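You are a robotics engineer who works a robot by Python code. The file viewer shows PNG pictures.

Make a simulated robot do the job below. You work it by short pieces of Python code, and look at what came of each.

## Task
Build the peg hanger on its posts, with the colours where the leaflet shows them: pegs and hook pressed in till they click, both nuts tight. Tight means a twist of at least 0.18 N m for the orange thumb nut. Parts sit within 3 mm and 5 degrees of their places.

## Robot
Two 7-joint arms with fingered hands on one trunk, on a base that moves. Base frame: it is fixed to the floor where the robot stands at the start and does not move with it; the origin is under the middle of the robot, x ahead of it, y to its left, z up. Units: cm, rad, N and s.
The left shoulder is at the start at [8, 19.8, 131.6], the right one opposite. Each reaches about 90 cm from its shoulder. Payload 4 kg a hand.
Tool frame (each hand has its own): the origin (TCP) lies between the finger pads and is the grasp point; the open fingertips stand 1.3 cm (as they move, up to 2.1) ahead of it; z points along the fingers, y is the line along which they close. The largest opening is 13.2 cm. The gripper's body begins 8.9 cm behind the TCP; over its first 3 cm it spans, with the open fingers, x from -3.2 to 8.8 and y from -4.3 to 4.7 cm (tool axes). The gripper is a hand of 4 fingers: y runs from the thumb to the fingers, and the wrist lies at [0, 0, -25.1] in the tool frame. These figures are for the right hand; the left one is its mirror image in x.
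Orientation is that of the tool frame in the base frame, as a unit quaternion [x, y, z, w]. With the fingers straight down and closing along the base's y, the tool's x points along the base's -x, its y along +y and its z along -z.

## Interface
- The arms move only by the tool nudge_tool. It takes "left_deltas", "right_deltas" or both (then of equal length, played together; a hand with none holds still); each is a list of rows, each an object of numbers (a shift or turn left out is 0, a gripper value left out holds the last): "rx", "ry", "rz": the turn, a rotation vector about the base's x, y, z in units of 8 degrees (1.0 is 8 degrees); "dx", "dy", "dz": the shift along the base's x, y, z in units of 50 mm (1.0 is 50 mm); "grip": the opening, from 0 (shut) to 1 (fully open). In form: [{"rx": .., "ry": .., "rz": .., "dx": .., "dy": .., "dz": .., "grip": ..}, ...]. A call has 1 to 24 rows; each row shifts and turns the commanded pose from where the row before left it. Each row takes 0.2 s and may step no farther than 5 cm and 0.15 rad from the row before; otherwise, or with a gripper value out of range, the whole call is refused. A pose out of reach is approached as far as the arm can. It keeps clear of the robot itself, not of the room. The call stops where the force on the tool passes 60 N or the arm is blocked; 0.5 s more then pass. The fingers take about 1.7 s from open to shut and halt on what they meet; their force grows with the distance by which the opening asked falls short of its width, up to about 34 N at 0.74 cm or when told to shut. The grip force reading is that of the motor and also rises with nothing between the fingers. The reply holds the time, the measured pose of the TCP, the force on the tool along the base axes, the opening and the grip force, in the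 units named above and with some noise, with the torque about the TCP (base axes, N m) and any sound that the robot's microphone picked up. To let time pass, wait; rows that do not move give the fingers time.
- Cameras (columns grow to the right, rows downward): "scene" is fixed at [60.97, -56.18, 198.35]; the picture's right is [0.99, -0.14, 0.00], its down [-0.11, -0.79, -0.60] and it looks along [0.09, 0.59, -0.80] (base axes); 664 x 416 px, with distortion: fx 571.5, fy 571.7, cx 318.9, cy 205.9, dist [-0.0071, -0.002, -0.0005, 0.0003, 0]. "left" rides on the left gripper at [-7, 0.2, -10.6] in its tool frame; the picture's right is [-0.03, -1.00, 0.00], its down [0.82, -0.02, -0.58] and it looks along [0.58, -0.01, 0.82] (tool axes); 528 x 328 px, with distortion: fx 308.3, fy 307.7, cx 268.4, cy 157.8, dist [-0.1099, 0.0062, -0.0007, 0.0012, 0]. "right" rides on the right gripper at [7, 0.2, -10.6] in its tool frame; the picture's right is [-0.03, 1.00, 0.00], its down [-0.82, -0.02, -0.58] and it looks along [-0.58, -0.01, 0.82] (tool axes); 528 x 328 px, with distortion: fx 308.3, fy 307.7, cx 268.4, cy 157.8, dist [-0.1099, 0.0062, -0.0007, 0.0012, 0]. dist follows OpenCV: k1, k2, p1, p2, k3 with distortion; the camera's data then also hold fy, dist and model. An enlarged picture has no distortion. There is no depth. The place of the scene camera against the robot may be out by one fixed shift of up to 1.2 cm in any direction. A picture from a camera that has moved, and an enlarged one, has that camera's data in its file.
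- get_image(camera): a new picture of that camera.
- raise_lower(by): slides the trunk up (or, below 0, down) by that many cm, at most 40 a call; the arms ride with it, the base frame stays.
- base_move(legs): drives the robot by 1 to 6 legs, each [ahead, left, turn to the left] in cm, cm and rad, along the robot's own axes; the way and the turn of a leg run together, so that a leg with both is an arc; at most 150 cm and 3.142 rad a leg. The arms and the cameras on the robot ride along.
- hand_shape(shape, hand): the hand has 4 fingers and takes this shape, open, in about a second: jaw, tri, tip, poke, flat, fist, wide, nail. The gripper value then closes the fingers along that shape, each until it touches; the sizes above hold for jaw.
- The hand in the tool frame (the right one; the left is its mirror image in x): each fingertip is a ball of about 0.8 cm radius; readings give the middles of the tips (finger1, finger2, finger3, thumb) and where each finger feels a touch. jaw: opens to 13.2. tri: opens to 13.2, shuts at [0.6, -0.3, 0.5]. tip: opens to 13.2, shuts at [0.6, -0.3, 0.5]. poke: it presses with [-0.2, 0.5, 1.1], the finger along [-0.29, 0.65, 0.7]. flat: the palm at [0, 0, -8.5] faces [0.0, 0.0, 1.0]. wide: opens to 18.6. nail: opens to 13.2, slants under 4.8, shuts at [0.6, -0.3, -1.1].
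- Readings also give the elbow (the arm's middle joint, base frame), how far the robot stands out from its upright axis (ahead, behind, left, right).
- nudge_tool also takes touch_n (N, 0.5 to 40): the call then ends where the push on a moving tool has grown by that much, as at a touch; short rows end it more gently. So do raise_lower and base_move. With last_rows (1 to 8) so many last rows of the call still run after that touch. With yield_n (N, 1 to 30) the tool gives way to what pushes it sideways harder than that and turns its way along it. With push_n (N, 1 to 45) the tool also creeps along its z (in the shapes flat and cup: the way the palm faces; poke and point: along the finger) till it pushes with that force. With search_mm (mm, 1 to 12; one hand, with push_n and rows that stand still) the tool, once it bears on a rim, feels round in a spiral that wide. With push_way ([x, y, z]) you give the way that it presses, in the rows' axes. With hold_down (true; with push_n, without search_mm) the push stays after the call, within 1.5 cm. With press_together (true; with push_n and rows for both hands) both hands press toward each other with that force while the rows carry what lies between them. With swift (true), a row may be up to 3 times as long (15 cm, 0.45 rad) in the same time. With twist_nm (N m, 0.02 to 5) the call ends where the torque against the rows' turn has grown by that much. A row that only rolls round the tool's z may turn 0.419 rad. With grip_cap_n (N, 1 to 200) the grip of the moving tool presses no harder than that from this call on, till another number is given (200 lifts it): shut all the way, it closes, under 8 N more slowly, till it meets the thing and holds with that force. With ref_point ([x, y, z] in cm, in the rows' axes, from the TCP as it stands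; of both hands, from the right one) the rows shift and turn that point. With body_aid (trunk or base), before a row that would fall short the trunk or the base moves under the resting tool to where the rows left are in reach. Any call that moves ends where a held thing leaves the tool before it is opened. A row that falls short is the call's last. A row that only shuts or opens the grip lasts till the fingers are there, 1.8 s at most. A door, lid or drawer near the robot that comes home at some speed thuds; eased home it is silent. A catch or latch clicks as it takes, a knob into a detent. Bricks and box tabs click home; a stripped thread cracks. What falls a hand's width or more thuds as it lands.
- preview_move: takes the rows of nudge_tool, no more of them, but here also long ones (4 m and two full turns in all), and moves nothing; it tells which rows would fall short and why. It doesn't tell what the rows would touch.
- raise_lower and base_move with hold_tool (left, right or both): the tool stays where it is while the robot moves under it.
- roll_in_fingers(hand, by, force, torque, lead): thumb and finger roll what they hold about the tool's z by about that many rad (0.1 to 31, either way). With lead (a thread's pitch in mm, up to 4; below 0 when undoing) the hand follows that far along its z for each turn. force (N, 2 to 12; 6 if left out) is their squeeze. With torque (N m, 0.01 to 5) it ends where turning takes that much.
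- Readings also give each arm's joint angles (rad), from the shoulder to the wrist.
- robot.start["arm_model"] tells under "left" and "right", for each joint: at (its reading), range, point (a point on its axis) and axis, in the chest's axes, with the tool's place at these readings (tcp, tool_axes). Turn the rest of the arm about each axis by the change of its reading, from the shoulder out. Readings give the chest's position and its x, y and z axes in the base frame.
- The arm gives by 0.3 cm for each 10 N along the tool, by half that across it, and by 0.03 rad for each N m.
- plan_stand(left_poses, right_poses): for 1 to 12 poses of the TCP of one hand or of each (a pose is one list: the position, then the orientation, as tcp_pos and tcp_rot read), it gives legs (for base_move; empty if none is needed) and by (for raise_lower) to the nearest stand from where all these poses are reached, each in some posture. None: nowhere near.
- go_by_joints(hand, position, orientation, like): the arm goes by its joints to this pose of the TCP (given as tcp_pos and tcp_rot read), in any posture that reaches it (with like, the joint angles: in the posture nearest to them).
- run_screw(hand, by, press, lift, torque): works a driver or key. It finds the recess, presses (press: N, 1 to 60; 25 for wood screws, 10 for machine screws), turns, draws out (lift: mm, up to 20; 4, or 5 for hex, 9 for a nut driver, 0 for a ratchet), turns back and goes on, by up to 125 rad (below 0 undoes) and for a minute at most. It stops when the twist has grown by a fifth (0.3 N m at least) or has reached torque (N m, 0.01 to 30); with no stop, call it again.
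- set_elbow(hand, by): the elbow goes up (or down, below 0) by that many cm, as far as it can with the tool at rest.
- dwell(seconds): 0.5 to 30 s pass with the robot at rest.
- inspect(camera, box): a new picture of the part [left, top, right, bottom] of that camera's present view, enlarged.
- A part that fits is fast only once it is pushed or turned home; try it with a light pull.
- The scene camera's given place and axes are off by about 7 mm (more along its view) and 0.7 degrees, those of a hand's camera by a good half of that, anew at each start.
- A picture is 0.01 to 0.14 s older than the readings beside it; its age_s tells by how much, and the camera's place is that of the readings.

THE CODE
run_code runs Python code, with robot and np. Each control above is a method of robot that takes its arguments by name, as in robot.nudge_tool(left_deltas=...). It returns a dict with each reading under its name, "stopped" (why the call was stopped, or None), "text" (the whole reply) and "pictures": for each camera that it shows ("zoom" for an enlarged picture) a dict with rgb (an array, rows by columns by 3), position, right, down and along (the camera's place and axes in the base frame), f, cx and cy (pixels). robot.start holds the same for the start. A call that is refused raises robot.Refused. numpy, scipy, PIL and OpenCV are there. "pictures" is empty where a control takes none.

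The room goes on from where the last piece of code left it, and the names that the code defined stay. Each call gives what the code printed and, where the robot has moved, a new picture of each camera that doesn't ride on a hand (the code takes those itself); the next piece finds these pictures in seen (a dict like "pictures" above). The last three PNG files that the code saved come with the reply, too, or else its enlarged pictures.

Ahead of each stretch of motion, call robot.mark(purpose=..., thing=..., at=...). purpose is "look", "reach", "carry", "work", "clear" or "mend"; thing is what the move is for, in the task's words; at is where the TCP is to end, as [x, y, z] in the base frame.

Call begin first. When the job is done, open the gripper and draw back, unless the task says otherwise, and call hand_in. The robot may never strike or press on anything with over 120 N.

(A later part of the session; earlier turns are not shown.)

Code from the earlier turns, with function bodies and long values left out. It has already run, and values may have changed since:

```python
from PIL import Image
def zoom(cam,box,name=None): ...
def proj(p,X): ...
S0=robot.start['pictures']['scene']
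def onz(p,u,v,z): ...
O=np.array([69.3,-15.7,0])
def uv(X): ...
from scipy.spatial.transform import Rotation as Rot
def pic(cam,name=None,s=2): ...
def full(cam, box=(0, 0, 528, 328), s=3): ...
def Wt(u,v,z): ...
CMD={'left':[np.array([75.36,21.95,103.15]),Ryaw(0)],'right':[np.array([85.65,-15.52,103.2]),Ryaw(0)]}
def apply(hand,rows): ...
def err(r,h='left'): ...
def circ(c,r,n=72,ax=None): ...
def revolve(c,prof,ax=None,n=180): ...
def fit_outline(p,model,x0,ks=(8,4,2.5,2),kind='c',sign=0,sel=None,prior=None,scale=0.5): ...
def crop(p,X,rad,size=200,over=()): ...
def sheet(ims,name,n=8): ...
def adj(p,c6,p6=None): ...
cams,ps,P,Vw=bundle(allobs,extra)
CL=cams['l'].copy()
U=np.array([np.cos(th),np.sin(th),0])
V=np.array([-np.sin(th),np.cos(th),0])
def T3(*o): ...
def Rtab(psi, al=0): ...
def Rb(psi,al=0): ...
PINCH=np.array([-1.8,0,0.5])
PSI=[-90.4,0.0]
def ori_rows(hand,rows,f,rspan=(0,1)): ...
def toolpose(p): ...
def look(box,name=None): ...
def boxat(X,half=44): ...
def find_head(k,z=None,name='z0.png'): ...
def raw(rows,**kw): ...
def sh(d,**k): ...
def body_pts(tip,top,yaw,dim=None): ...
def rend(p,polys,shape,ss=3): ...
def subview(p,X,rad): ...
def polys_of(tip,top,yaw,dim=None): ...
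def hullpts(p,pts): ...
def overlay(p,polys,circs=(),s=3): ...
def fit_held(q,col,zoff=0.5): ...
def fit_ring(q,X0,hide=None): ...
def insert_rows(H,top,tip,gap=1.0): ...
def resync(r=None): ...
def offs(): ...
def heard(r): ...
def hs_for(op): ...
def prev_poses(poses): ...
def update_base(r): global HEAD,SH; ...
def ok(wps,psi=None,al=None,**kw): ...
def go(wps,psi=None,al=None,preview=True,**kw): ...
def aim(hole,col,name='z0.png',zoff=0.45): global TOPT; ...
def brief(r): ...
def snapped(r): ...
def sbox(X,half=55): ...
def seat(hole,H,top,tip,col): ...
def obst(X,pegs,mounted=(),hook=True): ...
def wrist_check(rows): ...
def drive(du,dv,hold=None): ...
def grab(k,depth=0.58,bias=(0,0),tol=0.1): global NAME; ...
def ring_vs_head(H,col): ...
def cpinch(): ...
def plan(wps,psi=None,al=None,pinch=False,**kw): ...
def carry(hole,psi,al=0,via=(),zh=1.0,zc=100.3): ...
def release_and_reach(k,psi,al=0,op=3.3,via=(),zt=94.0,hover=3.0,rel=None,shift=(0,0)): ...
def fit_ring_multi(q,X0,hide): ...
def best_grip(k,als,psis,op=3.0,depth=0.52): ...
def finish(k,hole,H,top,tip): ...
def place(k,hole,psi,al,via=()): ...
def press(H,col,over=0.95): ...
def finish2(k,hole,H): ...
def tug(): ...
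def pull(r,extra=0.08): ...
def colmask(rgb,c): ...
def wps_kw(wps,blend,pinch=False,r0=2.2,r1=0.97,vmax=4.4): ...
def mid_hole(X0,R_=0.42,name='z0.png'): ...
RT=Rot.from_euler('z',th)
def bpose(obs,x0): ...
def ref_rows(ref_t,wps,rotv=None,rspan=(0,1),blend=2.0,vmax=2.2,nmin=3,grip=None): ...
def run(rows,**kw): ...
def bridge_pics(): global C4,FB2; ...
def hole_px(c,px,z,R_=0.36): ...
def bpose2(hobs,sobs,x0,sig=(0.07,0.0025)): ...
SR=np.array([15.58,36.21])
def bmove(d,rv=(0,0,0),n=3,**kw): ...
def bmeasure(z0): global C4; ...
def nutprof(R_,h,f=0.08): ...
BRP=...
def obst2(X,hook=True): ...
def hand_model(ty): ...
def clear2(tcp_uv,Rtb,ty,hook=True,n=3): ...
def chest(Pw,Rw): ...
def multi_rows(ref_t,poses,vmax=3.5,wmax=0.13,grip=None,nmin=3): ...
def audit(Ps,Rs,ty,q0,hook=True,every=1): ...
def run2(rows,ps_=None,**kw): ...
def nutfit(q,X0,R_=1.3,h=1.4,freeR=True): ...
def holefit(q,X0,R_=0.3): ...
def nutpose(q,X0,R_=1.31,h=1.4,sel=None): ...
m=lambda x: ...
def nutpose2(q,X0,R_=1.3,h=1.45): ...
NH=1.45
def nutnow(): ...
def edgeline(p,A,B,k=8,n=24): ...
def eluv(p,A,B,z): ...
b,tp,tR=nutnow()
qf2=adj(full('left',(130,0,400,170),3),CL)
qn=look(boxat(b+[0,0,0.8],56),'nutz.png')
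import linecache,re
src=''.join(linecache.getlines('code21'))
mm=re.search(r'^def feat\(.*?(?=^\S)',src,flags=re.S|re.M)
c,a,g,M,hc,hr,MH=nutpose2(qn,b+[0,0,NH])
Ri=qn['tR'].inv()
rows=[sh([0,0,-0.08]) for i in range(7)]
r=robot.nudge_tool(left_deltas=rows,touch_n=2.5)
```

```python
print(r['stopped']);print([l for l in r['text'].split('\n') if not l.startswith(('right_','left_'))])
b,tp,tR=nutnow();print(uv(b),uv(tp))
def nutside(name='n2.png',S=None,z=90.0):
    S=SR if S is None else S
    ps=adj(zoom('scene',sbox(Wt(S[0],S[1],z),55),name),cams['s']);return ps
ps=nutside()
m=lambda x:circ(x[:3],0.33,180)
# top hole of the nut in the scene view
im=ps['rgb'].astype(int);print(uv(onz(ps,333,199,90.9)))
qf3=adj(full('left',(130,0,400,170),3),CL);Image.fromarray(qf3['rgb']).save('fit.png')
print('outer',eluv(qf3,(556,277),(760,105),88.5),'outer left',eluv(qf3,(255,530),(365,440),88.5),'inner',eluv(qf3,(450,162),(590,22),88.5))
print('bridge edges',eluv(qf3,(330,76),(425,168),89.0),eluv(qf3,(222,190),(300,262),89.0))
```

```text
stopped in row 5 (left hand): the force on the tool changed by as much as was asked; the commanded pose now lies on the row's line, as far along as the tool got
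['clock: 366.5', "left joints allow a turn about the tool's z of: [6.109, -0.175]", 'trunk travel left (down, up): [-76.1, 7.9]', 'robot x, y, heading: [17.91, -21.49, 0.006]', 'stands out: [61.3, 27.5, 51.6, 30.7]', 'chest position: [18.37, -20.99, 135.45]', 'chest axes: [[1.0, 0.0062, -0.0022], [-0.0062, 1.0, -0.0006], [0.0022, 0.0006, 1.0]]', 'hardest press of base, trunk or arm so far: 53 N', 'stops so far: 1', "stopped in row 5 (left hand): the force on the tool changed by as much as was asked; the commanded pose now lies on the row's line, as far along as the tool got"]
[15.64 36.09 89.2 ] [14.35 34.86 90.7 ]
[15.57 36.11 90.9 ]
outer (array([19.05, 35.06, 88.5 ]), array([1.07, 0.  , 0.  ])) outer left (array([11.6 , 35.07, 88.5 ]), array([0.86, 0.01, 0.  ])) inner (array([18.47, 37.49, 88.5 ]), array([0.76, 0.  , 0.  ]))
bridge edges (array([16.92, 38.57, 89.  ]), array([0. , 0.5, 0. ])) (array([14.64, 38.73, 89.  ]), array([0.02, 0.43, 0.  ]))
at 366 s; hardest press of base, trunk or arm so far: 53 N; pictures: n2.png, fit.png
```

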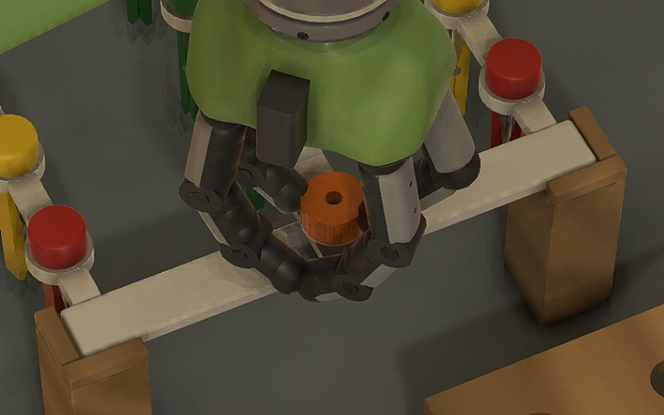

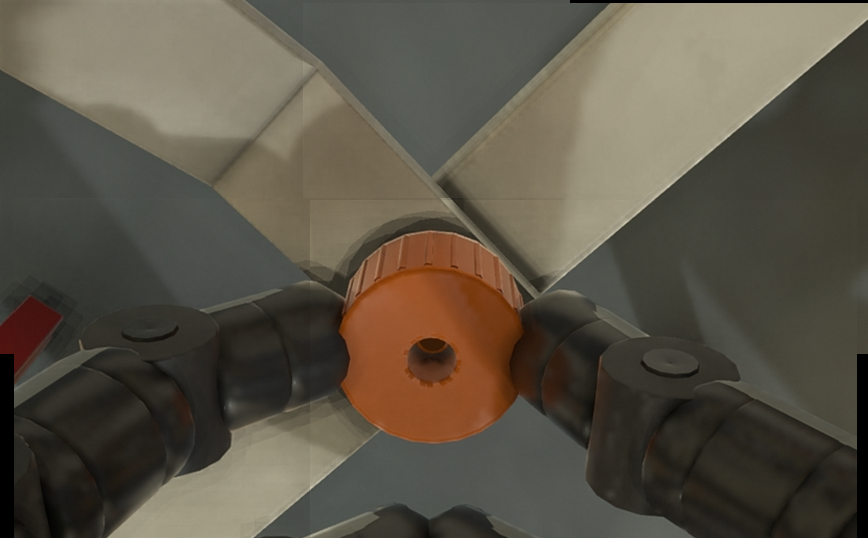

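```python
print('crease',[np.round(uv(onz(qf3,*px,89.05)),2) for px in [(318,68),(270,122),(217,183)]])
# commanded pose after the touch stop
CMD['left'][0][2]-=0.30
print(uv(CMD['left'][0]),err(r))
for zp in (90.3,90.1,89.95):
    out=[]
    for ps_ in range(45,-281,-15):
        Rr=Rtab(ps_,0);t=np.array([15.58,36.21,zp])-Rr.apply(PINCH)
        hs=np.vstack([hand_model(1.8)[:26],hand_model(0.55)[26:52],hand_model(1.8)[52:]]);X=Rr.apply(hs[:,:3])+t;D=obst2(X,True)
        out.append((ps_,round(float((D['bridge']-hs[:,3]).min()),2)))
    print(zp,out)
print(BRP[np.argsort(BRP[:,1])][::12][:8])
```

```text
crease [array([16.84, 39.55, 89.05]), array([15.89, 39.55, 89.05]), array([14.75, 39.53, 89.05])]
[14.06 35.05 90.6 ] (array([ 0.3 , -0.08,  0.18]), array([0.14, 0.22, 0.13]))
90.3 [(45, 0.46), (30, 0.47), (15, 0.45), (0, 0.45), (-15, 0.45), (-30, 0.47), (-45, 0.46), (-60, 0.31), (-75, 0.16), (-90, 0.17), (-105, 0.16), (-120, 0.32), (-135, 0.46), (-150, 0.47), (-165, 0.45), (-180, 0.45), (-195, 0.45), (-210, 0.47), (-225, 0.46), (-240, 0.53), (-255, 0.59), (-270, 0.61)]
90.1 [(45, 0.26), (30, 0.27), (15, 0.25), (0, 0.25), (-15, 0.25), (-30, 0.27), (-45, 0.26), (-60, 0.17), (-75, -0.0), (-90, 0.01), (-105, -0.0), (-120, 0.18), (-135, 0.26), (-150, 0.27), (-165, 0.25), (-180, 0.25), (-195, 0.25), (-210, 0.27), (-225, 0.26), (-240, 0.34), (-255, 0.41), (-270, 0.44)]
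89.95 [(45, 0.11), (30, 0.12), (15, 0.1), (0, 0.1), (-15, 0.1), (-30, 0.12), (-45, 0.11), (-60, 0.05), (-75, -0.11), (-90, -0.1), (-105, -0.11), (-120, 0.06), (-135, 0.11), (-150, 0.12), (-165, 0.1), (-180, 0.1), (-195, 0.1), (-210, 0.12), (-225, 0.11), (-240, 0.2), (-255, 0.28), (-270, 0.31)]
[[15.57 35.   88.8 ]
 [15.57 41.   89.65]
 [15.57 47.   93.89]
 [15.57 53.   95.8 ]
 [15.57 59.   93.47]
 [15.57 65.   89.22]]
at 366 s; hardest press of base, trunk or arm so far: 53 N; pictures: none, as the robot has not moved
```

```python
def ease_n(ang,step):
    n=2
    while True:
        w=np.minimum(1,np.minimum((np.arange(n)+0.9)/2.0,(n-np.arange(n)-0.1)/2.0));w=w/w.sum()
        if w.max()*abs(ang)<=step: return w
        n+=1
def turn(deg,ref,step=0.3,lead=0.0,shift=(0,0,0),grip=None,**kw):
    """turn about the upright through the tool point ref; deg<0 is clockwise from above"""
    w=ease_n(np.radians(deg),step);rp=CMD['left'][1].apply(ref);tot=np.array(shift,float)+[0,0,lead*deg/360]
    rows=[sh(tot*k,rz=float(deg*k/8),**({} if grip is None else dict(grip=grip))) for k in w]
    r=robot.nudge_tool(left_deltas=rows,ref_point=[float(x) for x in rp],**kw)
    got=deg
    if r['stopped']:
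        rv=(Rot.from_quat(r['left_tcp_rot'])*CMD['left'][1].inv()).as_rotvec()[2];k=int(re.search(r'row (\d+)',r['stopped']).group(1)) if re.search(r'row (\d+)',r['stopped']) else len(w)
        guess=deg*w[:k].sum();got=np.degrees(rv);got+=360*np.round((guess-got)/360)
    Rn=Rot.from_euler('z',got,degrees=True)*CMD['left'][1]
    CMD['left']=[CMD['left'][0]+rp-Rn.apply(ref)+tot*got/deg,Rn];PSI[0]+=got
    print('turned',round(got,1),'psi',round(PSI[0],1),'stop',r['stopped'],'F',r['left_force'],'T',r['left_ft_torque'],'Tnut',round(tnut(r,ref),3),'tcp z',r['left_tcp_pos'][2],'j7',r['left_joint angles'][6],'clock',r['clock'],[l for l in r['text'].split('\n') if 'heard' in l or 'leant' in l or 'touch' in l])
    return r
def tnut(r,ref):
    a=Rot.from_quat(r['left_tcp_rot']).apply(ref)/100
    return float(np.array(r['left_ft_torque'])[2]-np.cross(a,r['left_force'])[2])
robot.mark(purpose='work',thing='orange thumb nut',at=[float(x) for x in CMD['left'][0]])
RN=np.array([-1.8,-0.02,0.5])
r=turn(-100,RN,step=0.3,push_n=3,twist_nm=0.3)
print(r['text'][-500:]);print(err(r))
qn=look(boxat(Wt(15.58,36.2,90.2),64),'nutz.png');ps=nutside()
```

```text
Traceback (most recent call last):
  File "code132", line 25, in <module>
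    r=turn(-100,RN,step=0.3,push_n=3,twist_nm=0.3)
  File "code132", line 11, in turn
    r=robot.nudge_tool(left_deltas=rows,ref_point=[float(x) for x in rp],**kw)
Refused: row 2 steps farther than a row can; nothing moved
at 366 s; hardest press of base, trunk or arm so far: 53 N; pictures: scene
```

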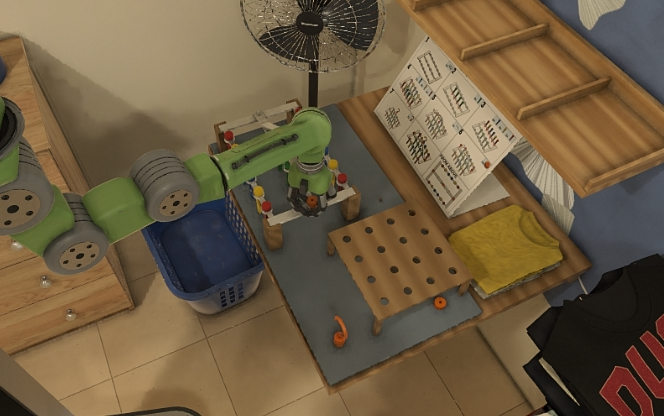

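```python
r=turn(-100,RN,step=0.148,push_n=3,twist_nm=0.3)
print(r['text'][-500:]);print(err(r))
qn=look(boxat(Wt(15.58,36.2,90.2),64),'nutz.png');ps=nutside()
```

```text
turned -100 psi -55.0 stop None F [-1.5, 1.6, 2.1] T [0.03, -0.05, 0.06] Tnut 0.054 tcp z 90.8 j7 1.068 clock 369.6 ['left_touch: [[-1.8, 1.24, 0.44], -, -, [-1.68, -1.18, 0.32]]']
.76, -7.36, 0.41]]
right_joint angles: [0.042, -0.398, 1.58, 0.801, 2.068, 2.611, -0.85]
right_elbow: [36.42, -41.02, 116.85]
left joints allow a turn about the tool's z of: [4.189, -1.92]
trunk travel left (down, up): [-76.1, 7.9]
robot x, y, heading: [17.91, -21.49, 0.006]
stands out: [62.3, 27.5, 51.1, 30.7]
chest position: [18.33, -20.95, 135.45]
chest axes: [[1.0, 0.0062, -0.002], [-0.0062, 1.0, -0.0009], [0.002, 0.0009, 1.0]]
hardest press of base, trunk or arm so far: 53 N
stops so far: 1
(array([0.37, 0.03, 0.2 ]), array([-0.15, -0.07,  0.  ]))
at 370 s; hardest press of base, trunk or arm so far: 53 N; pictures: scene, nutz.png, n2.png
```

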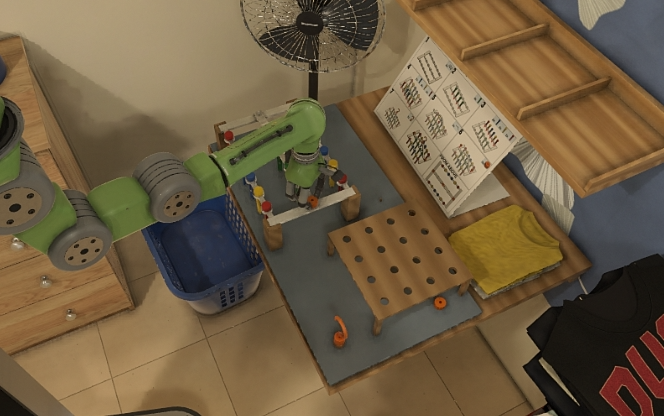

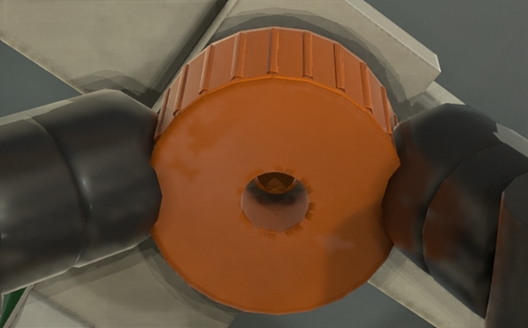

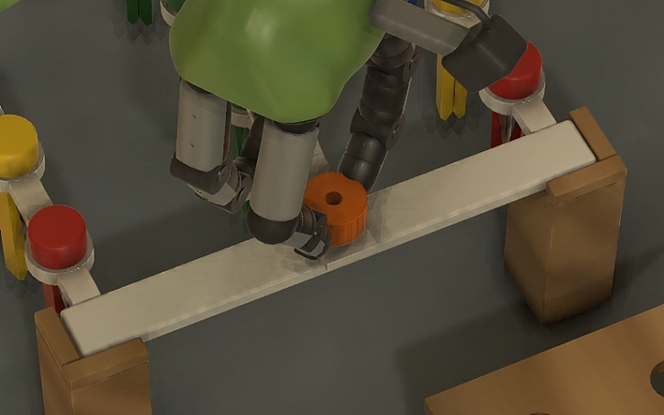

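```python
def nut_hole_scene(S,z=90.8,name='n2.png'):
    ps=nutside(name,S)
    X=Wt(S[0],S[1],z);m=lambda x:circ(np.array([x[0],x[1],z]),x[2],180)
    x,g=fit_outline(ps,m,[X[0],X[1],0.33],ks=(8,4,2.5,2));c=proj(ps,[x[0],x[1],z])
    return np.round(uv([x[0],x[1],z]),3),round(x[2],3),g
np.set_printoptions(precision=3)
print(nut_hole_scene(SR))
r=turn(-222,RN,step=0.25,lead=0.12,swift=True,twist_nm=0.3)
print(err(r));print(nut_hole_scene(SR))
qn=look(boxat(Wt(15.58,36.2,90.2),64),'nutz.png')
```

```text
(array([15.602, 36.205, 90.8  ]), np.float64(0.305), 0.9777777777777777)
turned -222 psi -277.0 stop None F [-1.8, 1.7, 2.4] T [0.07, -0.01, 0.05] Tnut 0.024 tcp z 90.6 j7 -2.597 clock 373.5 ['left_touch: [[-1.87, 1.15, 0.55], -, -, [-1.81, -1.22, 0.4]]']
(array([ 0.305, -0.023,  0.069]), array([0.234, 0.104, 0.234]))
(array([15.562, 36.186, 90.8  ]), np.float64(0.32), 1.0)
at 373 s; hardest press of base, trunk or arm so far: 53 N; pictures: scene, n2.png, nutz.png
```

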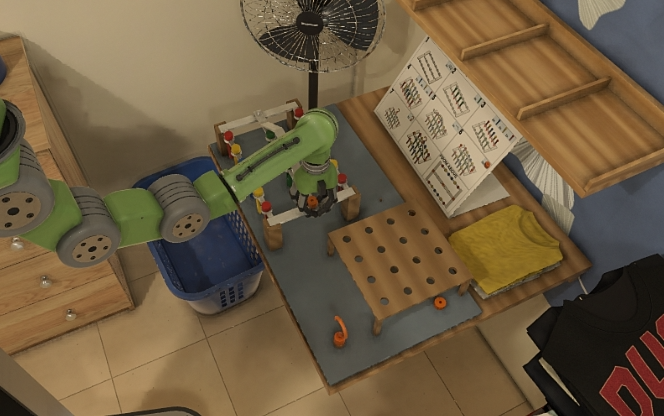

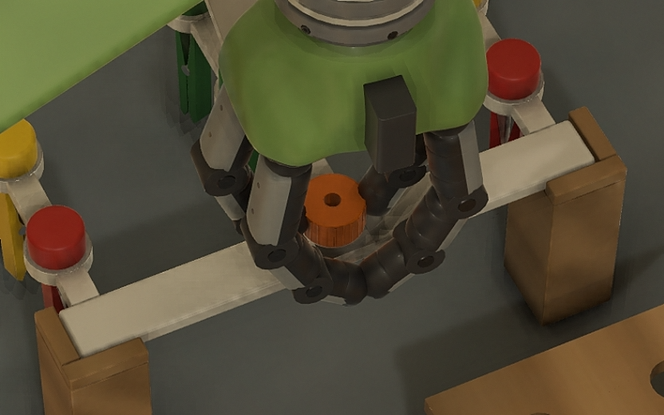

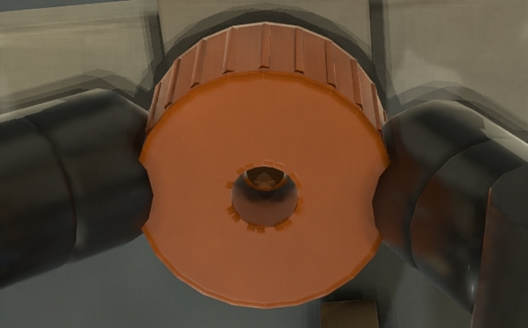

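```python
def wind_rows(deg,ref,al_to,bump=1.0,shift=(0,0,0),grip=3.4/13.2,step=0.42,ref_to=None):
    w=ease_n(np.radians(deg),step);s=np.r_[0,np.cumsum(w)];R0c=CMD['left'][1];c0=CMD['left'][0]+R0c.apply(ref);off=(R0c*Rb(*PSI).inv()).as_rotvec()
    ref_to=ref if ref_to is None else ref_to;Ps=[];Rs=[]
    for t in s:
        sm=lambda x:(lambda y:y*y*(3-2*y))(np.clip(x,0,1))
        Rn=Rot.from_rotvec(off*(1-t))*Rb(PSI[0]+deg*t,PSI[1]+(al_to-PSI[1])*sm(t/0.35));h=bump*min(sm(t/0.25),sm((1-t)/0.25))
        Ps.append(c0+np.array(shift)*t+[0,0,h]-Rn.apply(ref+(ref_to-ref)*sm(t)));Rs.append(Rn)
    rows=[]
    for i in range(len(w)):
        b=np.degrees((Rs[i+1]*Rs[i].inv()).as_rotvec())/8;rows.append(sh(Ps[i+1]-Ps[i],rx=float(b[0]),ry=float(b[1]),rz=float(b[2]),grip=grip))
    return rows,Ps,Rs,[PSI[0]+deg,al_to]
def sweepclear(Ps,Rs,ty_near,ty_far,S):
    worst={}
    for p,Rr in zip(Ps,Rs):
        hs=np.vstack([hand_model(ty_near)[:26],hand_model(ty_far)[26:52],hand_model(ty_near)[52:]]);X=(RT.inv()*Rr).apply(hs[:,:3])+uv(p);D=obst2(X,True)
        for k,d in D.items():
            if k!='studs': worst[k]=min(worst.get(k,99),round(float((d-hs[:,3]).min()),2))
    return sorted((v,k) for k,v in worst.items())[:3]
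print(uv(cams and adj(S0,cams['s'])['position']))
rows,Ps,Rs,ps_=wind_rows(322,RN,6,bump=1.1,shift=(-0.08,0.08,0.2))
print(len(rows),sweepclear([p+[0.3,0,0.1] for p in Ps],Rs,2.5,2.5,SR),uv(Ps[-1]+Rs[-1].apply(RN)))
print(robot.preview_move(left_deltas=rows)['text'].split('\n')[0])
robot.mark(purpose='work',thing='orange thumb nut',at=[float(x) for x in Ps[-1]])
r=raw([{'grip':3.4/13.2}]+rows,swift=True);PSI[:]=ps_;brief(r);print(r['left_joint angles'],err(r))
qn=look(boxat(Wt(15.58,36.2,90.2),64),'nutz.png');print(nut_hole_scene(SR))
c,a,g,M,hc,hr,MH=nutpose2(qn,Wt(15.6,36.2,90.85));Ri=qn['tR'].inv();pn=qn['tp']+qn['tR'].apply(RN)
print('top',uv(c),'axis',a,g,'hole',uv(hc),hr,'pinch',uv(pn),'nut-pinch',uv(O+hc-pn))
```

```text
[-19.492 -35.593 197.272]
15 [(0.56, 'bridge'), (0.73, 'bars'), (1.28, 'rails')] [15.291 36.414 90.231]
every row is in reach
{'stopped': None, 'clock': 378.1, 'tcp_pos': [72.28, 21.95, 90.86], 'force': [-0.6, 0.1, -0.1], 'ft_torque': [-0.01, 0.01, -0.01], 'finger_gap': 3.43, 'grasp_force': 0.1}
[0.489, 0.38, 0.981, 0.222, 0.752, -2.054, 2.868] (array([ 0.365, -0.159, -0.056]), array([-0.148,  0.09 ,  0.091]))
(array([15.561, 36.188, 90.8  ]), np.float64(0.321), 0.9666666666666667)
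top [15.55  36.096 90.637] axis [ 0.001 -0.019  1.   ] 0.8888888888888888 hole [15.585 36.139 90.637] 0.3247367487119134 pinch [15.627 36.157 90.205] nut-pinch [-0.042 -0.018  0.431]
at 378 s; hardest press of base, trunk or arm so far: 53 N; pictures: scene, nutz.png, n2.png
```

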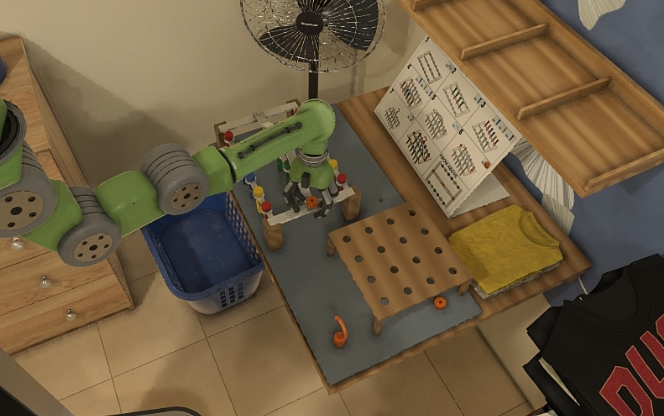

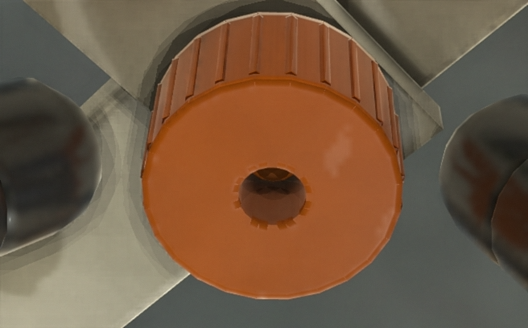

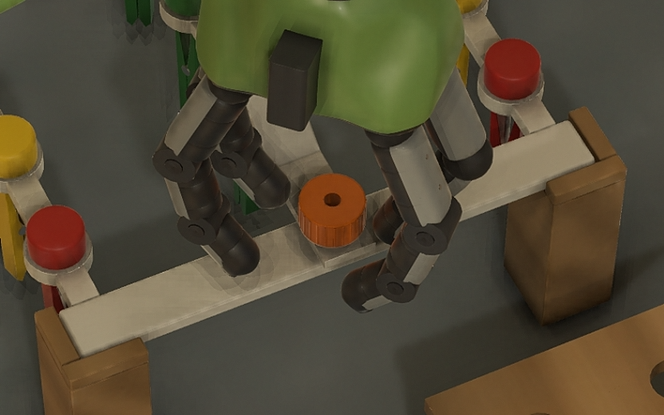

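```python
r=raw([{'grip':0.0},{'dx':0}],grip_cap_n=16);brief(r)
r=turn(-335,RN,step=0.3,lead=0.1,swift=True,twist_nm=0.14)
print(err(r));print(nut_hole_scene(SR))
qn=look(boxat(Wt(15.58,36.2,90.2),64),'nutz.png')
```

```text
{'stopped': None, 'clock': 379.6, 'tcp_pos': [72.27, 21.94, 90.89], 'force': [-0.5, 0.2, 0.9], 'ft_torque': [-0.01, 0.05, 0.02], 'finger_gap': 1.46, 'grasp_force': 3.0}
turned -335 psi -290.0 stop None F [-0.5, 1.7, 0.4] T [-0.03, 0.0, 0.03] Tnut 0.02 tcp z 90.99 j7 -2.763 clock 384.4 ['left_touch: [[-1.86, 1.17, 0.45], -, -, [-1.77, -1.26, 0.43]]']
(array([ 0.43 , -0.039,  0.167]), array([-0.405, -0.013,  0.254]))
(array([15.689, 36.291, 90.8  ]), np.float64(0.323), 0.9222222222222223)
at 384 s; hardest press of base, trunk or arm so far: 53 N; pictures: scene, n2.png, nutz.png
```

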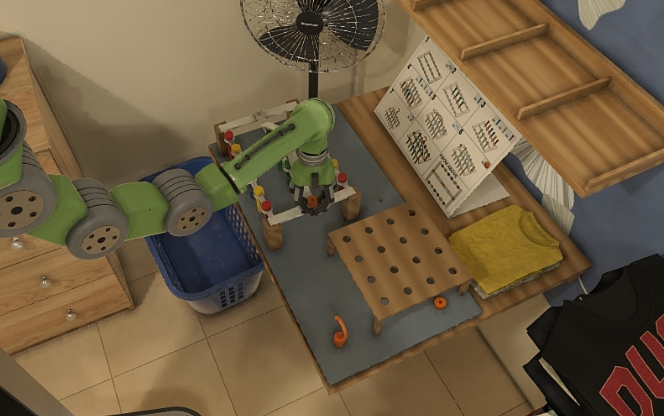

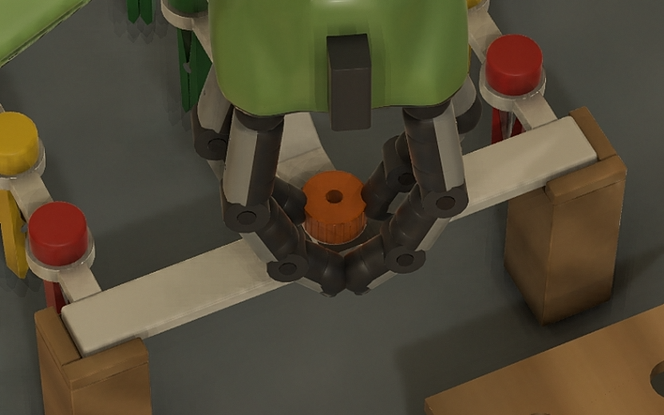

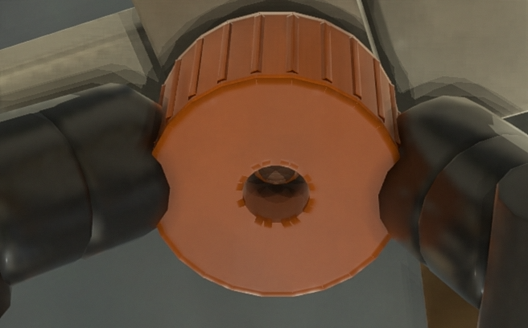

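```python
def nut_rel(p,S):
    X=Wt(S[0],S[1],90.8);m=lambda x:circ(np.array([x[0],x[1],90.8]),x[2],180)
    x,g=fit_outline(p,m,[X[0],X[1],0.33],ks=(8,4,2.5,2));hole=np.array([x[0],x[1],90.8]);reds=[]
    for px in REDPX:
        c0=onz(p,*px,90.05);mm=lambda y:revolve([y[0],y[1],90.05],[(y[2]-0.15,0),(y[2],-0.15),(y[2],-1.4)])
        y,gg=fit_outline(p,mm,[c0[0],c0[1],1.1],ks=(10,5,3,2));reds.append(uv([y[0],y[1],y[2]]))
    d=uv(hole)[:2]-np.mean(reds,0)[:2];w=uv(hole)-uv(p['position']);w=w[:2]/-w[2]
    return np.round(d,3),round(float(d@w/(w@w)),3),np.round(np.mean(reds,0),3)
REDPX=[(56,230),(514,60)]
print(nut_rel(ps,SR));ps2=nutside();print(nut_rel(ps2,SR))
```

```text
(array([ 0.038, -3.885]), -4.628, array([15.566, 40.089,  1.083]))
(array([ 0.027, -3.949]), -4.704, array([15.662, 40.239,  1.085]))
at 384 s; hardest press of base, trunk or arm so far: 53 N; pictures: n2.png
```

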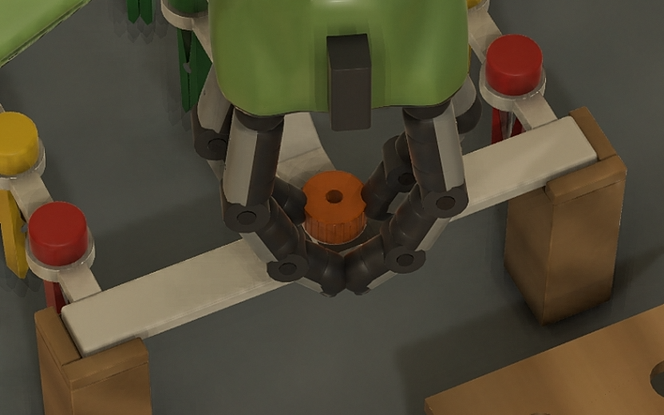

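```python
def cycle(ref,al,psi0,psi1,S,shift=(0,0,0),lead=0.1,twist=0.14,cap=16):
    rows,Ps,Rs,ps_=wind_rows(psi0-PSI[0],ref,al,bump=1.1,shift=shift)
    t=robot.preview_move(left_deltas=rows)['text'].split('\n')[0]
    if 'every row' not in t: raise RuntimeError(t)
    r=raw([{'grip':3.4/13.2}]+rows+[{'grip':0.0},{'dx':0}],swift=True,grip_cap_n=cap);PSI[:]=ps_;brief(r)
    if r['stopped']: raise RuntimeError(r['stopped'])
    print([l for l in r['text'].split('\n') if 'touch' in l or 'heard' in l or 'leant' in l])
    r=turn(psi1-PSI[0],ref,step=0.3,lead=lead,swift=True,twist_nm=twist)
    return r
r=cycle(RN,6,45,-290,SR,shift=(-0.02,0.05,0.0),lead=0.13)
ps2=nutside();print(nut_rel(ps2,SR));qn=look(boxat(Wt(15.58,36.2,90.2),64),'nutz.png')
```

```text
{'stopped': None, 'clock': 389.9, 'tcp_pos': [72.4, 22.12, 90.94], 'force': [0.8, 0.1, -0.7], 'ft_torque': [-0.05, 0.05, 0.0], 'finger_gap': 1.5, 'grasp_force': 3.0}
[]
turned -335.0 psi -290.0 stop None F [-0.3, -2.2, 0.8] T [-0.01, 0.03, 0.03] Tnut 0.027 tcp z 90.83 j7 -2.824 clock 394.6 ['left_touch: [[-1.8, 1.2, 0.37], -, -, [-1.93, -1.28, 0.42]]']
(array([-0.017, -4.028]), -4.837, array([15.543, 40.195,  1.083]))
at 395 s; hardest press of base, trunk or arm so far: 53 N; pictures: scene, n2.png, nutz.png
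```

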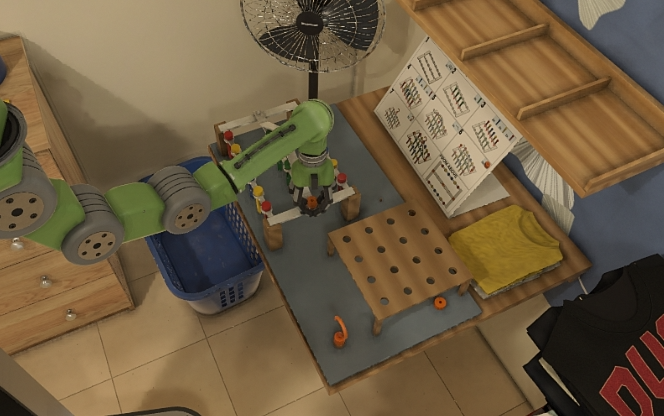

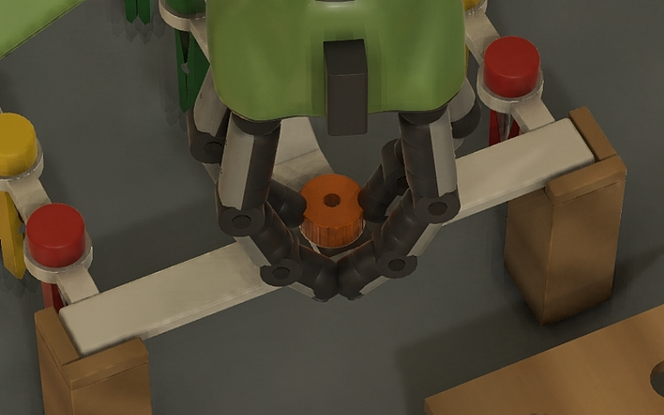

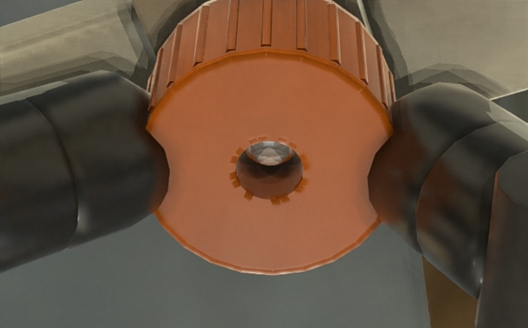

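```python
def nut_in_hand(S,ref,ztop=90.6,name='nutz.png'):
    tp,tR=toolpose(pic('left'));pn=tp+tR.apply(ref)
    qn=look(boxat(pn-[0,0,0.25],68),name);pn=qn['tp']+qn['tR'].apply(ref)
    m=lambda x:circ(np.array([x[0],x[1],pn[2]+0.4]),x[2],180)
    y,g=fit_outline(qn,m,[pn[0],pn[1],0.33],ks=(25,12,6,3));h0=np.array([y[0],y[1],pn[2]+0.4])
    c,a,g,M,hc,hr,MH=nutpose2(qn,h0)
    sheet([crop(qn,pn-[0,0,0.2],2.3,500,[M,MH])],'fit.png')
    print('nut top - pinch (base)',np.round(hc-pn,2),'tool',np.round(qn['tR'].inv().apply(hc-pn),2),'axis',np.round(a,2),round(g,2),round(hr,3),'top',np.round(uv(hc),2));return hc-pn
d=nut_in_hand(SR,RN)
```

```text
nut top - pinch (base) [0.04 0.08 0.37] tool [-0.04 -0.04 -0.37] axis [ 0.01 -0.02  1.  ] 0.68 0.33 top [15.67 36.38 90.52]
at 395 s; hardest press of base, trunk or arm so far: 53 N; pictures: nutz.png, fit.png
```

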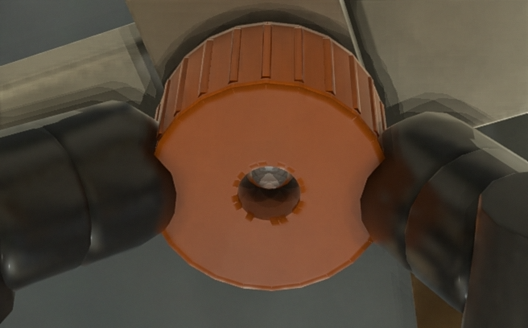

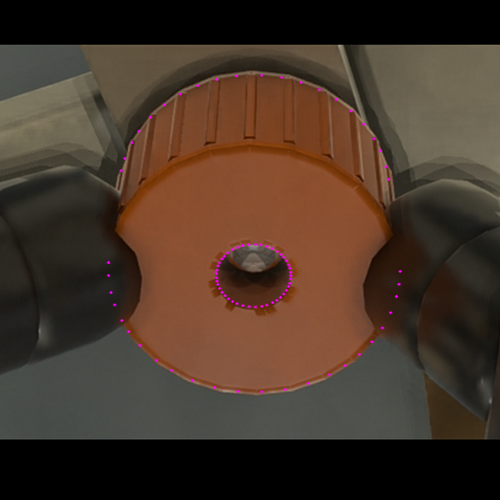

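```python
r=cycle(RN,6,45,-290,SR,shift=(0.0,-0.04,-0.03),lead=0.12)
ps2=nutside();print(nut_rel(ps2,SR));d=nut_in_hand(SR,RN)
```

```text
{'stopped': None, 'clock': 400.1, 'tcp_pos': [72.18, 21.98, 90.78], 'force': [-1.1, 0.2, -0.9], 'ft_torque': [-0.01, -0.01, 0.01], 'finger_gap': 1.53, 'grasp_force': 2.4}
['left_touch: [[-2.02, 1.22, 0.53], -, -, -]']
turned -335.0 psi -290.0 stop None F [-0.6, -4.6, 0.0] T [-0.05, -0.01, 0.03] Tnut 0.024 tcp z 90.66 j7 -2.773 clock 404.7 ['left_touch: [[-2.0, 1.25, 0.5], -, -, [-2.02, -1.3, 0.52]]']
(array([-0.024, -4.066]), -4.887, array([15.585, 40.183,  1.084]))
nut top - pinch (base) [0.04 0.32 0.54] tool [-0.26 -0.03 -0.57] axis [ 0. -0.  1.] 0.74 0.323 top [15.54 36.25 90.48]
at 405 s; hardest press of base, trunk or arm so far: 53 N; pictures: scene, n2.png, nutz.png, fit.png
```

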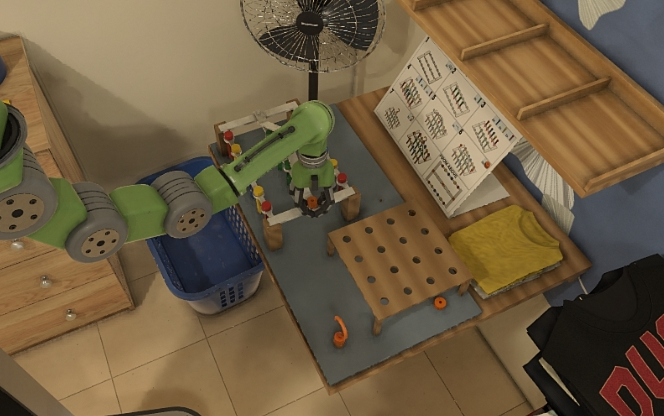

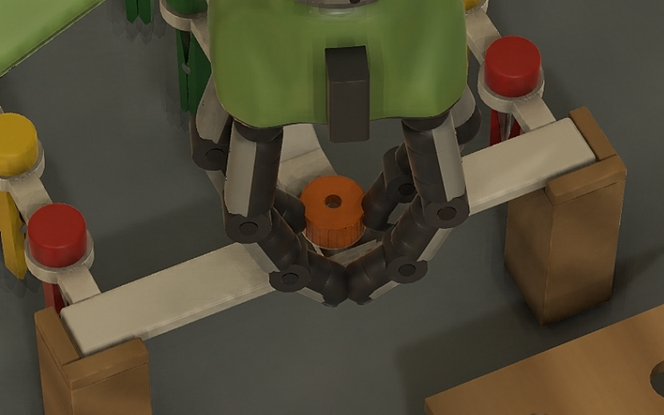

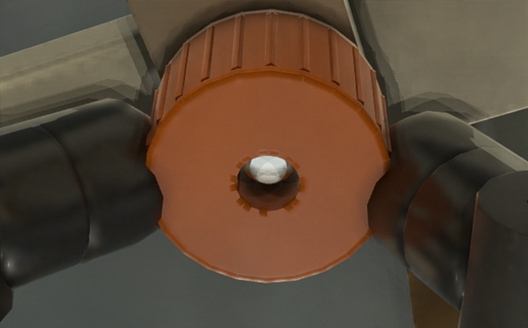

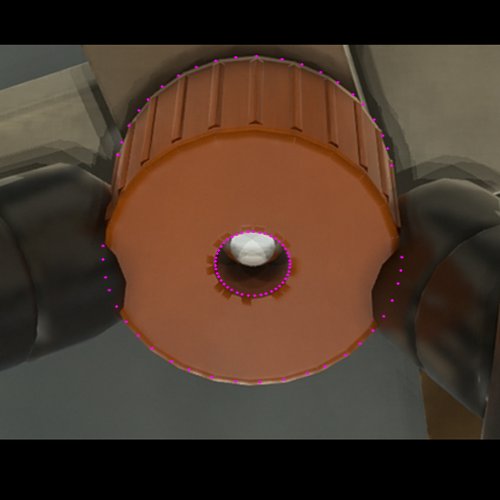

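```python
def wind(ref,al,psi0,shift=(0,0,0)):
    rows,Ps,Rs,ps_=wind_rows(psi0-PSI[0],ref,al,bump=1.1,shift=shift)
    t=robot.preview_move(left_deltas=rows)['text'].split('\n')[0]
    if 'every row' not in t: raise RuntimeError(t)
    r=raw([{'grip':3.4/13.2}]+rows,swift=True);PSI[:]=ps_;brief(r);return r
r=wind(RN,6,45,shift=(0.06,0.13,0.05))
d=nut_in_hand(SR,RN);ps2=nutside();print(nut_rel(ps2,SR))
```

```text
{'stopped': None, 'clock': 409.3, 'tcp_pos': [72.35, 22.08, 90.65], 'force': [-0.1, 0.5, 1.4], 'ft_torque': [0.01, 0.01, 0.0], 'finger_gap': 3.35, 'grasp_force': 0.0}
nut top - pinch (base) [-0.01 -0.02  0.44] tool [ 0.07  0.   -0.44] axis [ 0.01 -0.    1.  ] 0.88 0.325 top [15.71 36.23 90.49]
(array([-0.024, -4.067]), -4.887, array([15.585, 40.182,  1.084]))
at 409 s; hardest press of base, trunk or arm so far: 53 N; pictures: scene, nutz.png, fit.png, n2.png
```

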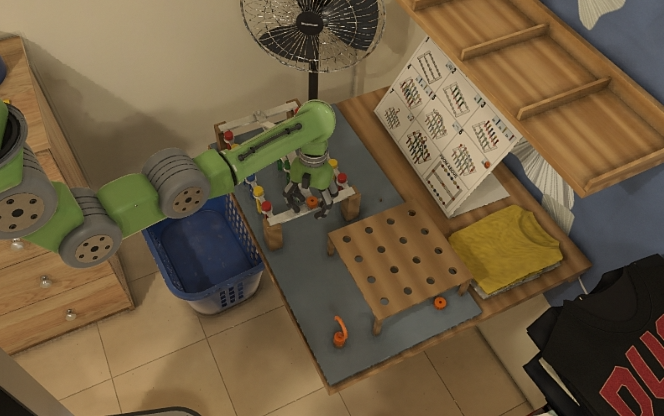

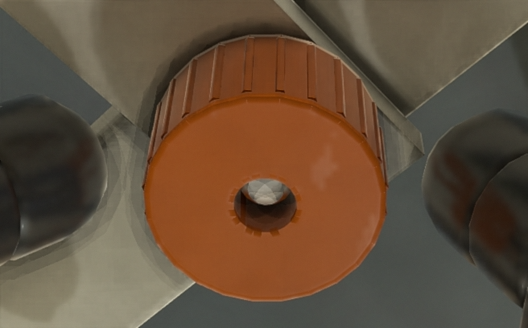

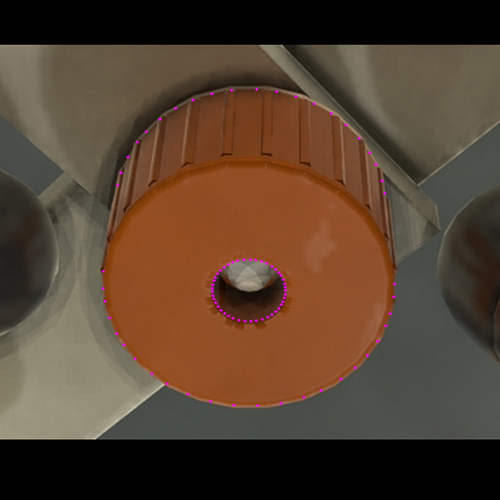

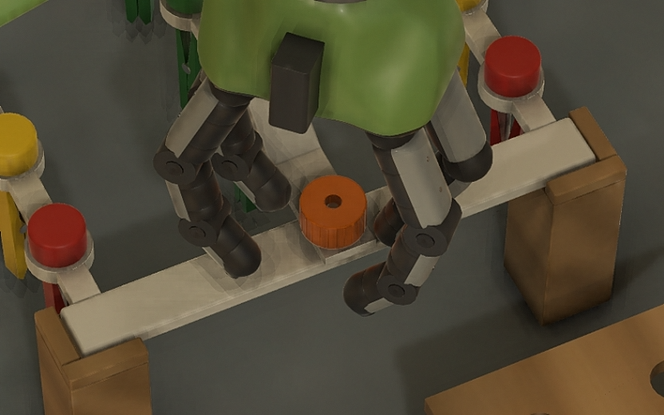

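```python
r=raw([{'grip':0.0},{'dx':0}],grip_cap_n=18);brief(r)
r=turn(-335,RN,step=0.26,lead=0.08,swift=True,twist_nm=0.13)
ps2=nutside();print(nut_rel(ps2,SR));d=nut_in_hand(SR,RN)
```

```text
{'stopped': None, 'clock': 410.6, 'tcp_pos': [72.37, 22.09, 90.65], 'force': [-0.4, 0.3, -0.2], 'ft_torque': [0.0, -0.01, 0.02], 'finger_gap': 1.29, 'grasp_force': 0.8}
turned -174.3 psi -129.3 stop stopped in row 14 (left hand): the torque grew by the amount asked; the commanded pose is now the measured one F [1.6, 5.1, -0.2] T [0.04, 0.02, -0.11] Tnut -0.102 tcp z 90.71 j7 -0.131 clock 414.3 ['left_touch: [[-1.99, 1.34, 0.5], -, -, [-2.05, -1.17, 0.43]]']
(array([-0.009, -3.972]), -4.769, array([15.505, 40.086,  1.083]))
nut top - pinch (base) [-0.04 -0.39  0.43] tool [-0.32  0.1  -0.47] axis [-0.03 -0.02  1.  ] 0.67 0.328 top [15.61 36.38 90.4 ]
at 414 s; hardest press of base, trunk or arm so far: 53 N; pictures: scene, n2.png, nutz.png, fit.png
```

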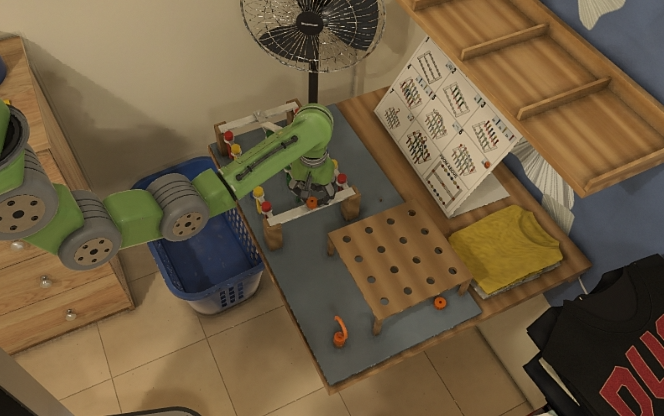

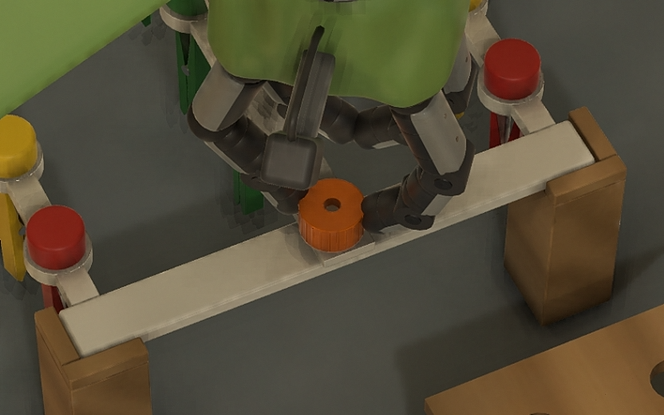

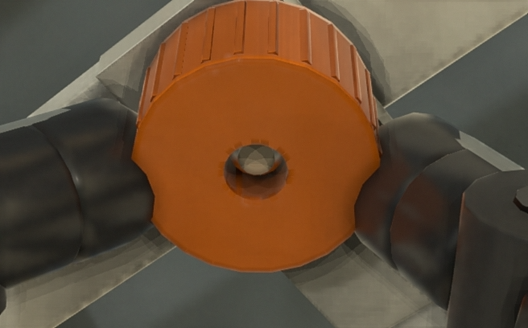

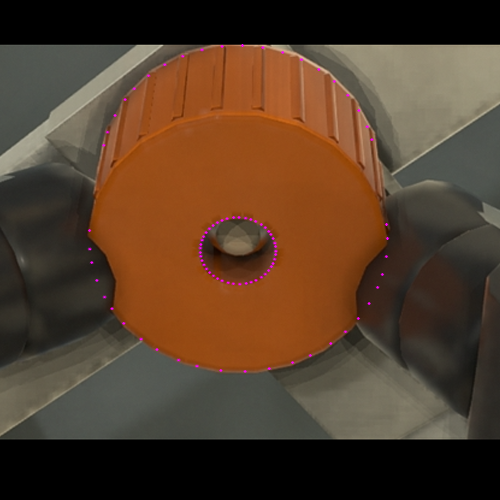

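```python
RN2=np.array([-2.05,0.04,0.5])
def tstep(deg,ref,cap=None,shift=(0,0,0)):
    n=max(2,int(np.ceil(abs(deg)/4)));rp=CMD['left'][1].apply(ref)
    rows=[sh(np.array(shift)/n,rz=deg/8/n) for i in range(n)]+[{'dx':0}]*3
    r=robot.nudge_tool(left_deltas=rows,ref_point=[float(x) for x in rp],**({} if cap is None else dict(grip_cap_n=cap)))
    Rn=Rot.from_euler('z',deg,degrees=True)*CMD['left'][1];CMD['left']=[CMD['left'][0]+rp-Rn.apply(ref)+np.array(shift),Rn];PSI[0]+=deg
    T=tnut(r,ref);print('psi',round(PSI[0],1),'Tnut',round(T,3),'F',r['left_force'],'T',r['left_ft_torque'],'grip',r['left_grasp_force'],r['stopped'],[l for l in r['text'].split('\n') if 'heard' in l or 'touch' in l]);return r,T
qa=look(boxat(Wt(15.6,36.3,90.0),68))
r,T=tstep(-12,RN2,cap=26,shift=(0,-0.08,0))
qb=look(boxat(Wt(15.6,36.3,90.0),68))
sheet([qa['rgb'],qb['rgb']],'fit.png')
```

```text
psi -141.3 Tnut 0.195 F [3.6, 10.1, 0.0] T [0.11, -0.09, 0.15] grip 26.3 None ['left_touch: [[-2.08, 1.33, 0.41], -, -, [-2.03, -1.09, 0.44]]']
at 416 s; hardest press of base, trunk or arm so far: 53 N; pictures: scene, fit.png
```

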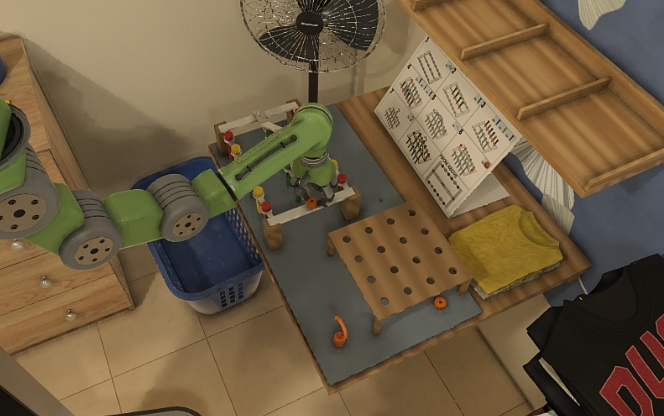

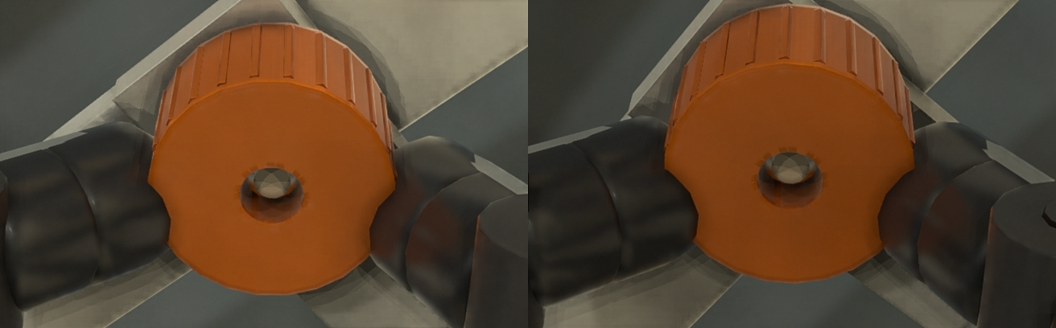

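```python
r=raw([{'grip':3.0/13.2},{'dx':0}]);brief(r);print([l for l in r['text'].split('\n') if 'heard' in l or 'touch' in l])
d=nut_in_hand(SR,RN);ps2=nutside();print(nut_rel(ps2,SR))
```

```text
{'stopped': None, 'clock': 418.3, 'tcp_pos': [74.19, 25.65, 90.52], 'force': [0.4, -0.5, 0.2], 'ft_torque': [0.02, 0.03, -0.01], 'finger_gap': 3.12, 'grasp_force': 0.0}
['left_touch: [-, -, [1.57, -2.82, 0.96], -]']
nut top - pinch (base) [-0.14 -0.5   0.32] tool [-0.46  0.16 -0.37] axis [-0.18 -0.31  0.93] 0.26 0.312 top [15.67 36.4  90.19]
(array([-0.073, -4.134]), -5.011, array([15.507, 40.084,  1.081]))
at 418 s; hardest press of base, trunk or arm so far: 53 N; pictures: scene, nutz.png, fit.png, n2.png
```

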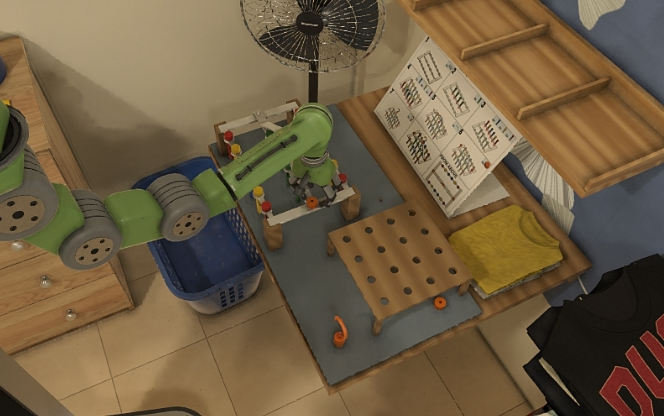

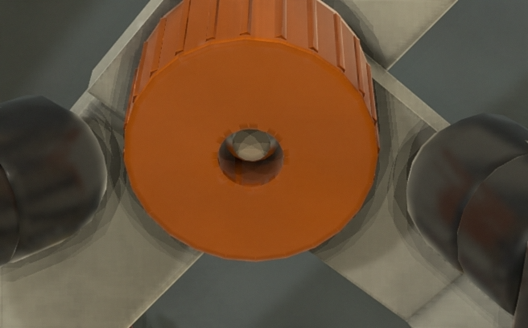

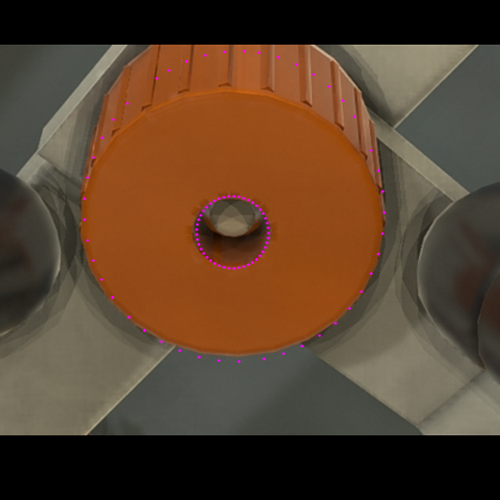

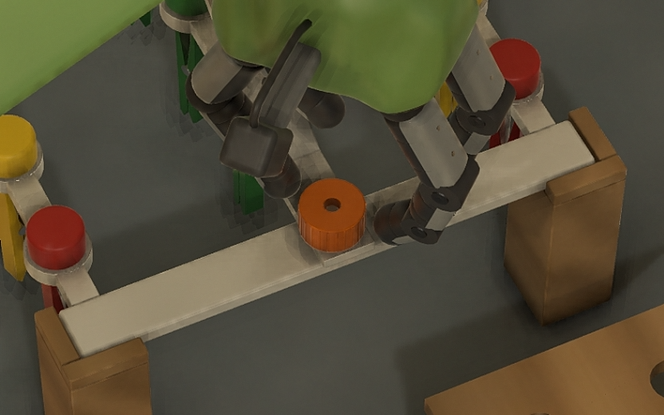

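```python
r=raw([sh([-0.07,-0.25,0.02]),sh([-0.07,-0.25,0.02]),{'dx':0}]);brief(r)
d=nut_in_hand(SR,RN)
```

```text
{'stopped': None, 'clock': 419.2, 'tcp_pos': [73.85, 24.7, 90.76], 'force': [0.4, -0.2, 0.0], 'ft_torque': [0.03, 0.0, 0.02], 'finger_gap': 3.08, 'grasp_force': 0.0}
nut top - pinch (base) [0.16 0.33 0.37] tool [ 0.4  -0.05 -0.33] axis [0.01 0.01 1.  ] 0.96 0.329 top [15.67 36.21 90.32]
at 419 s; hardest press of base, trunk or arm so far: 53 N; pictures: scene, nutz.png, fit.png
```

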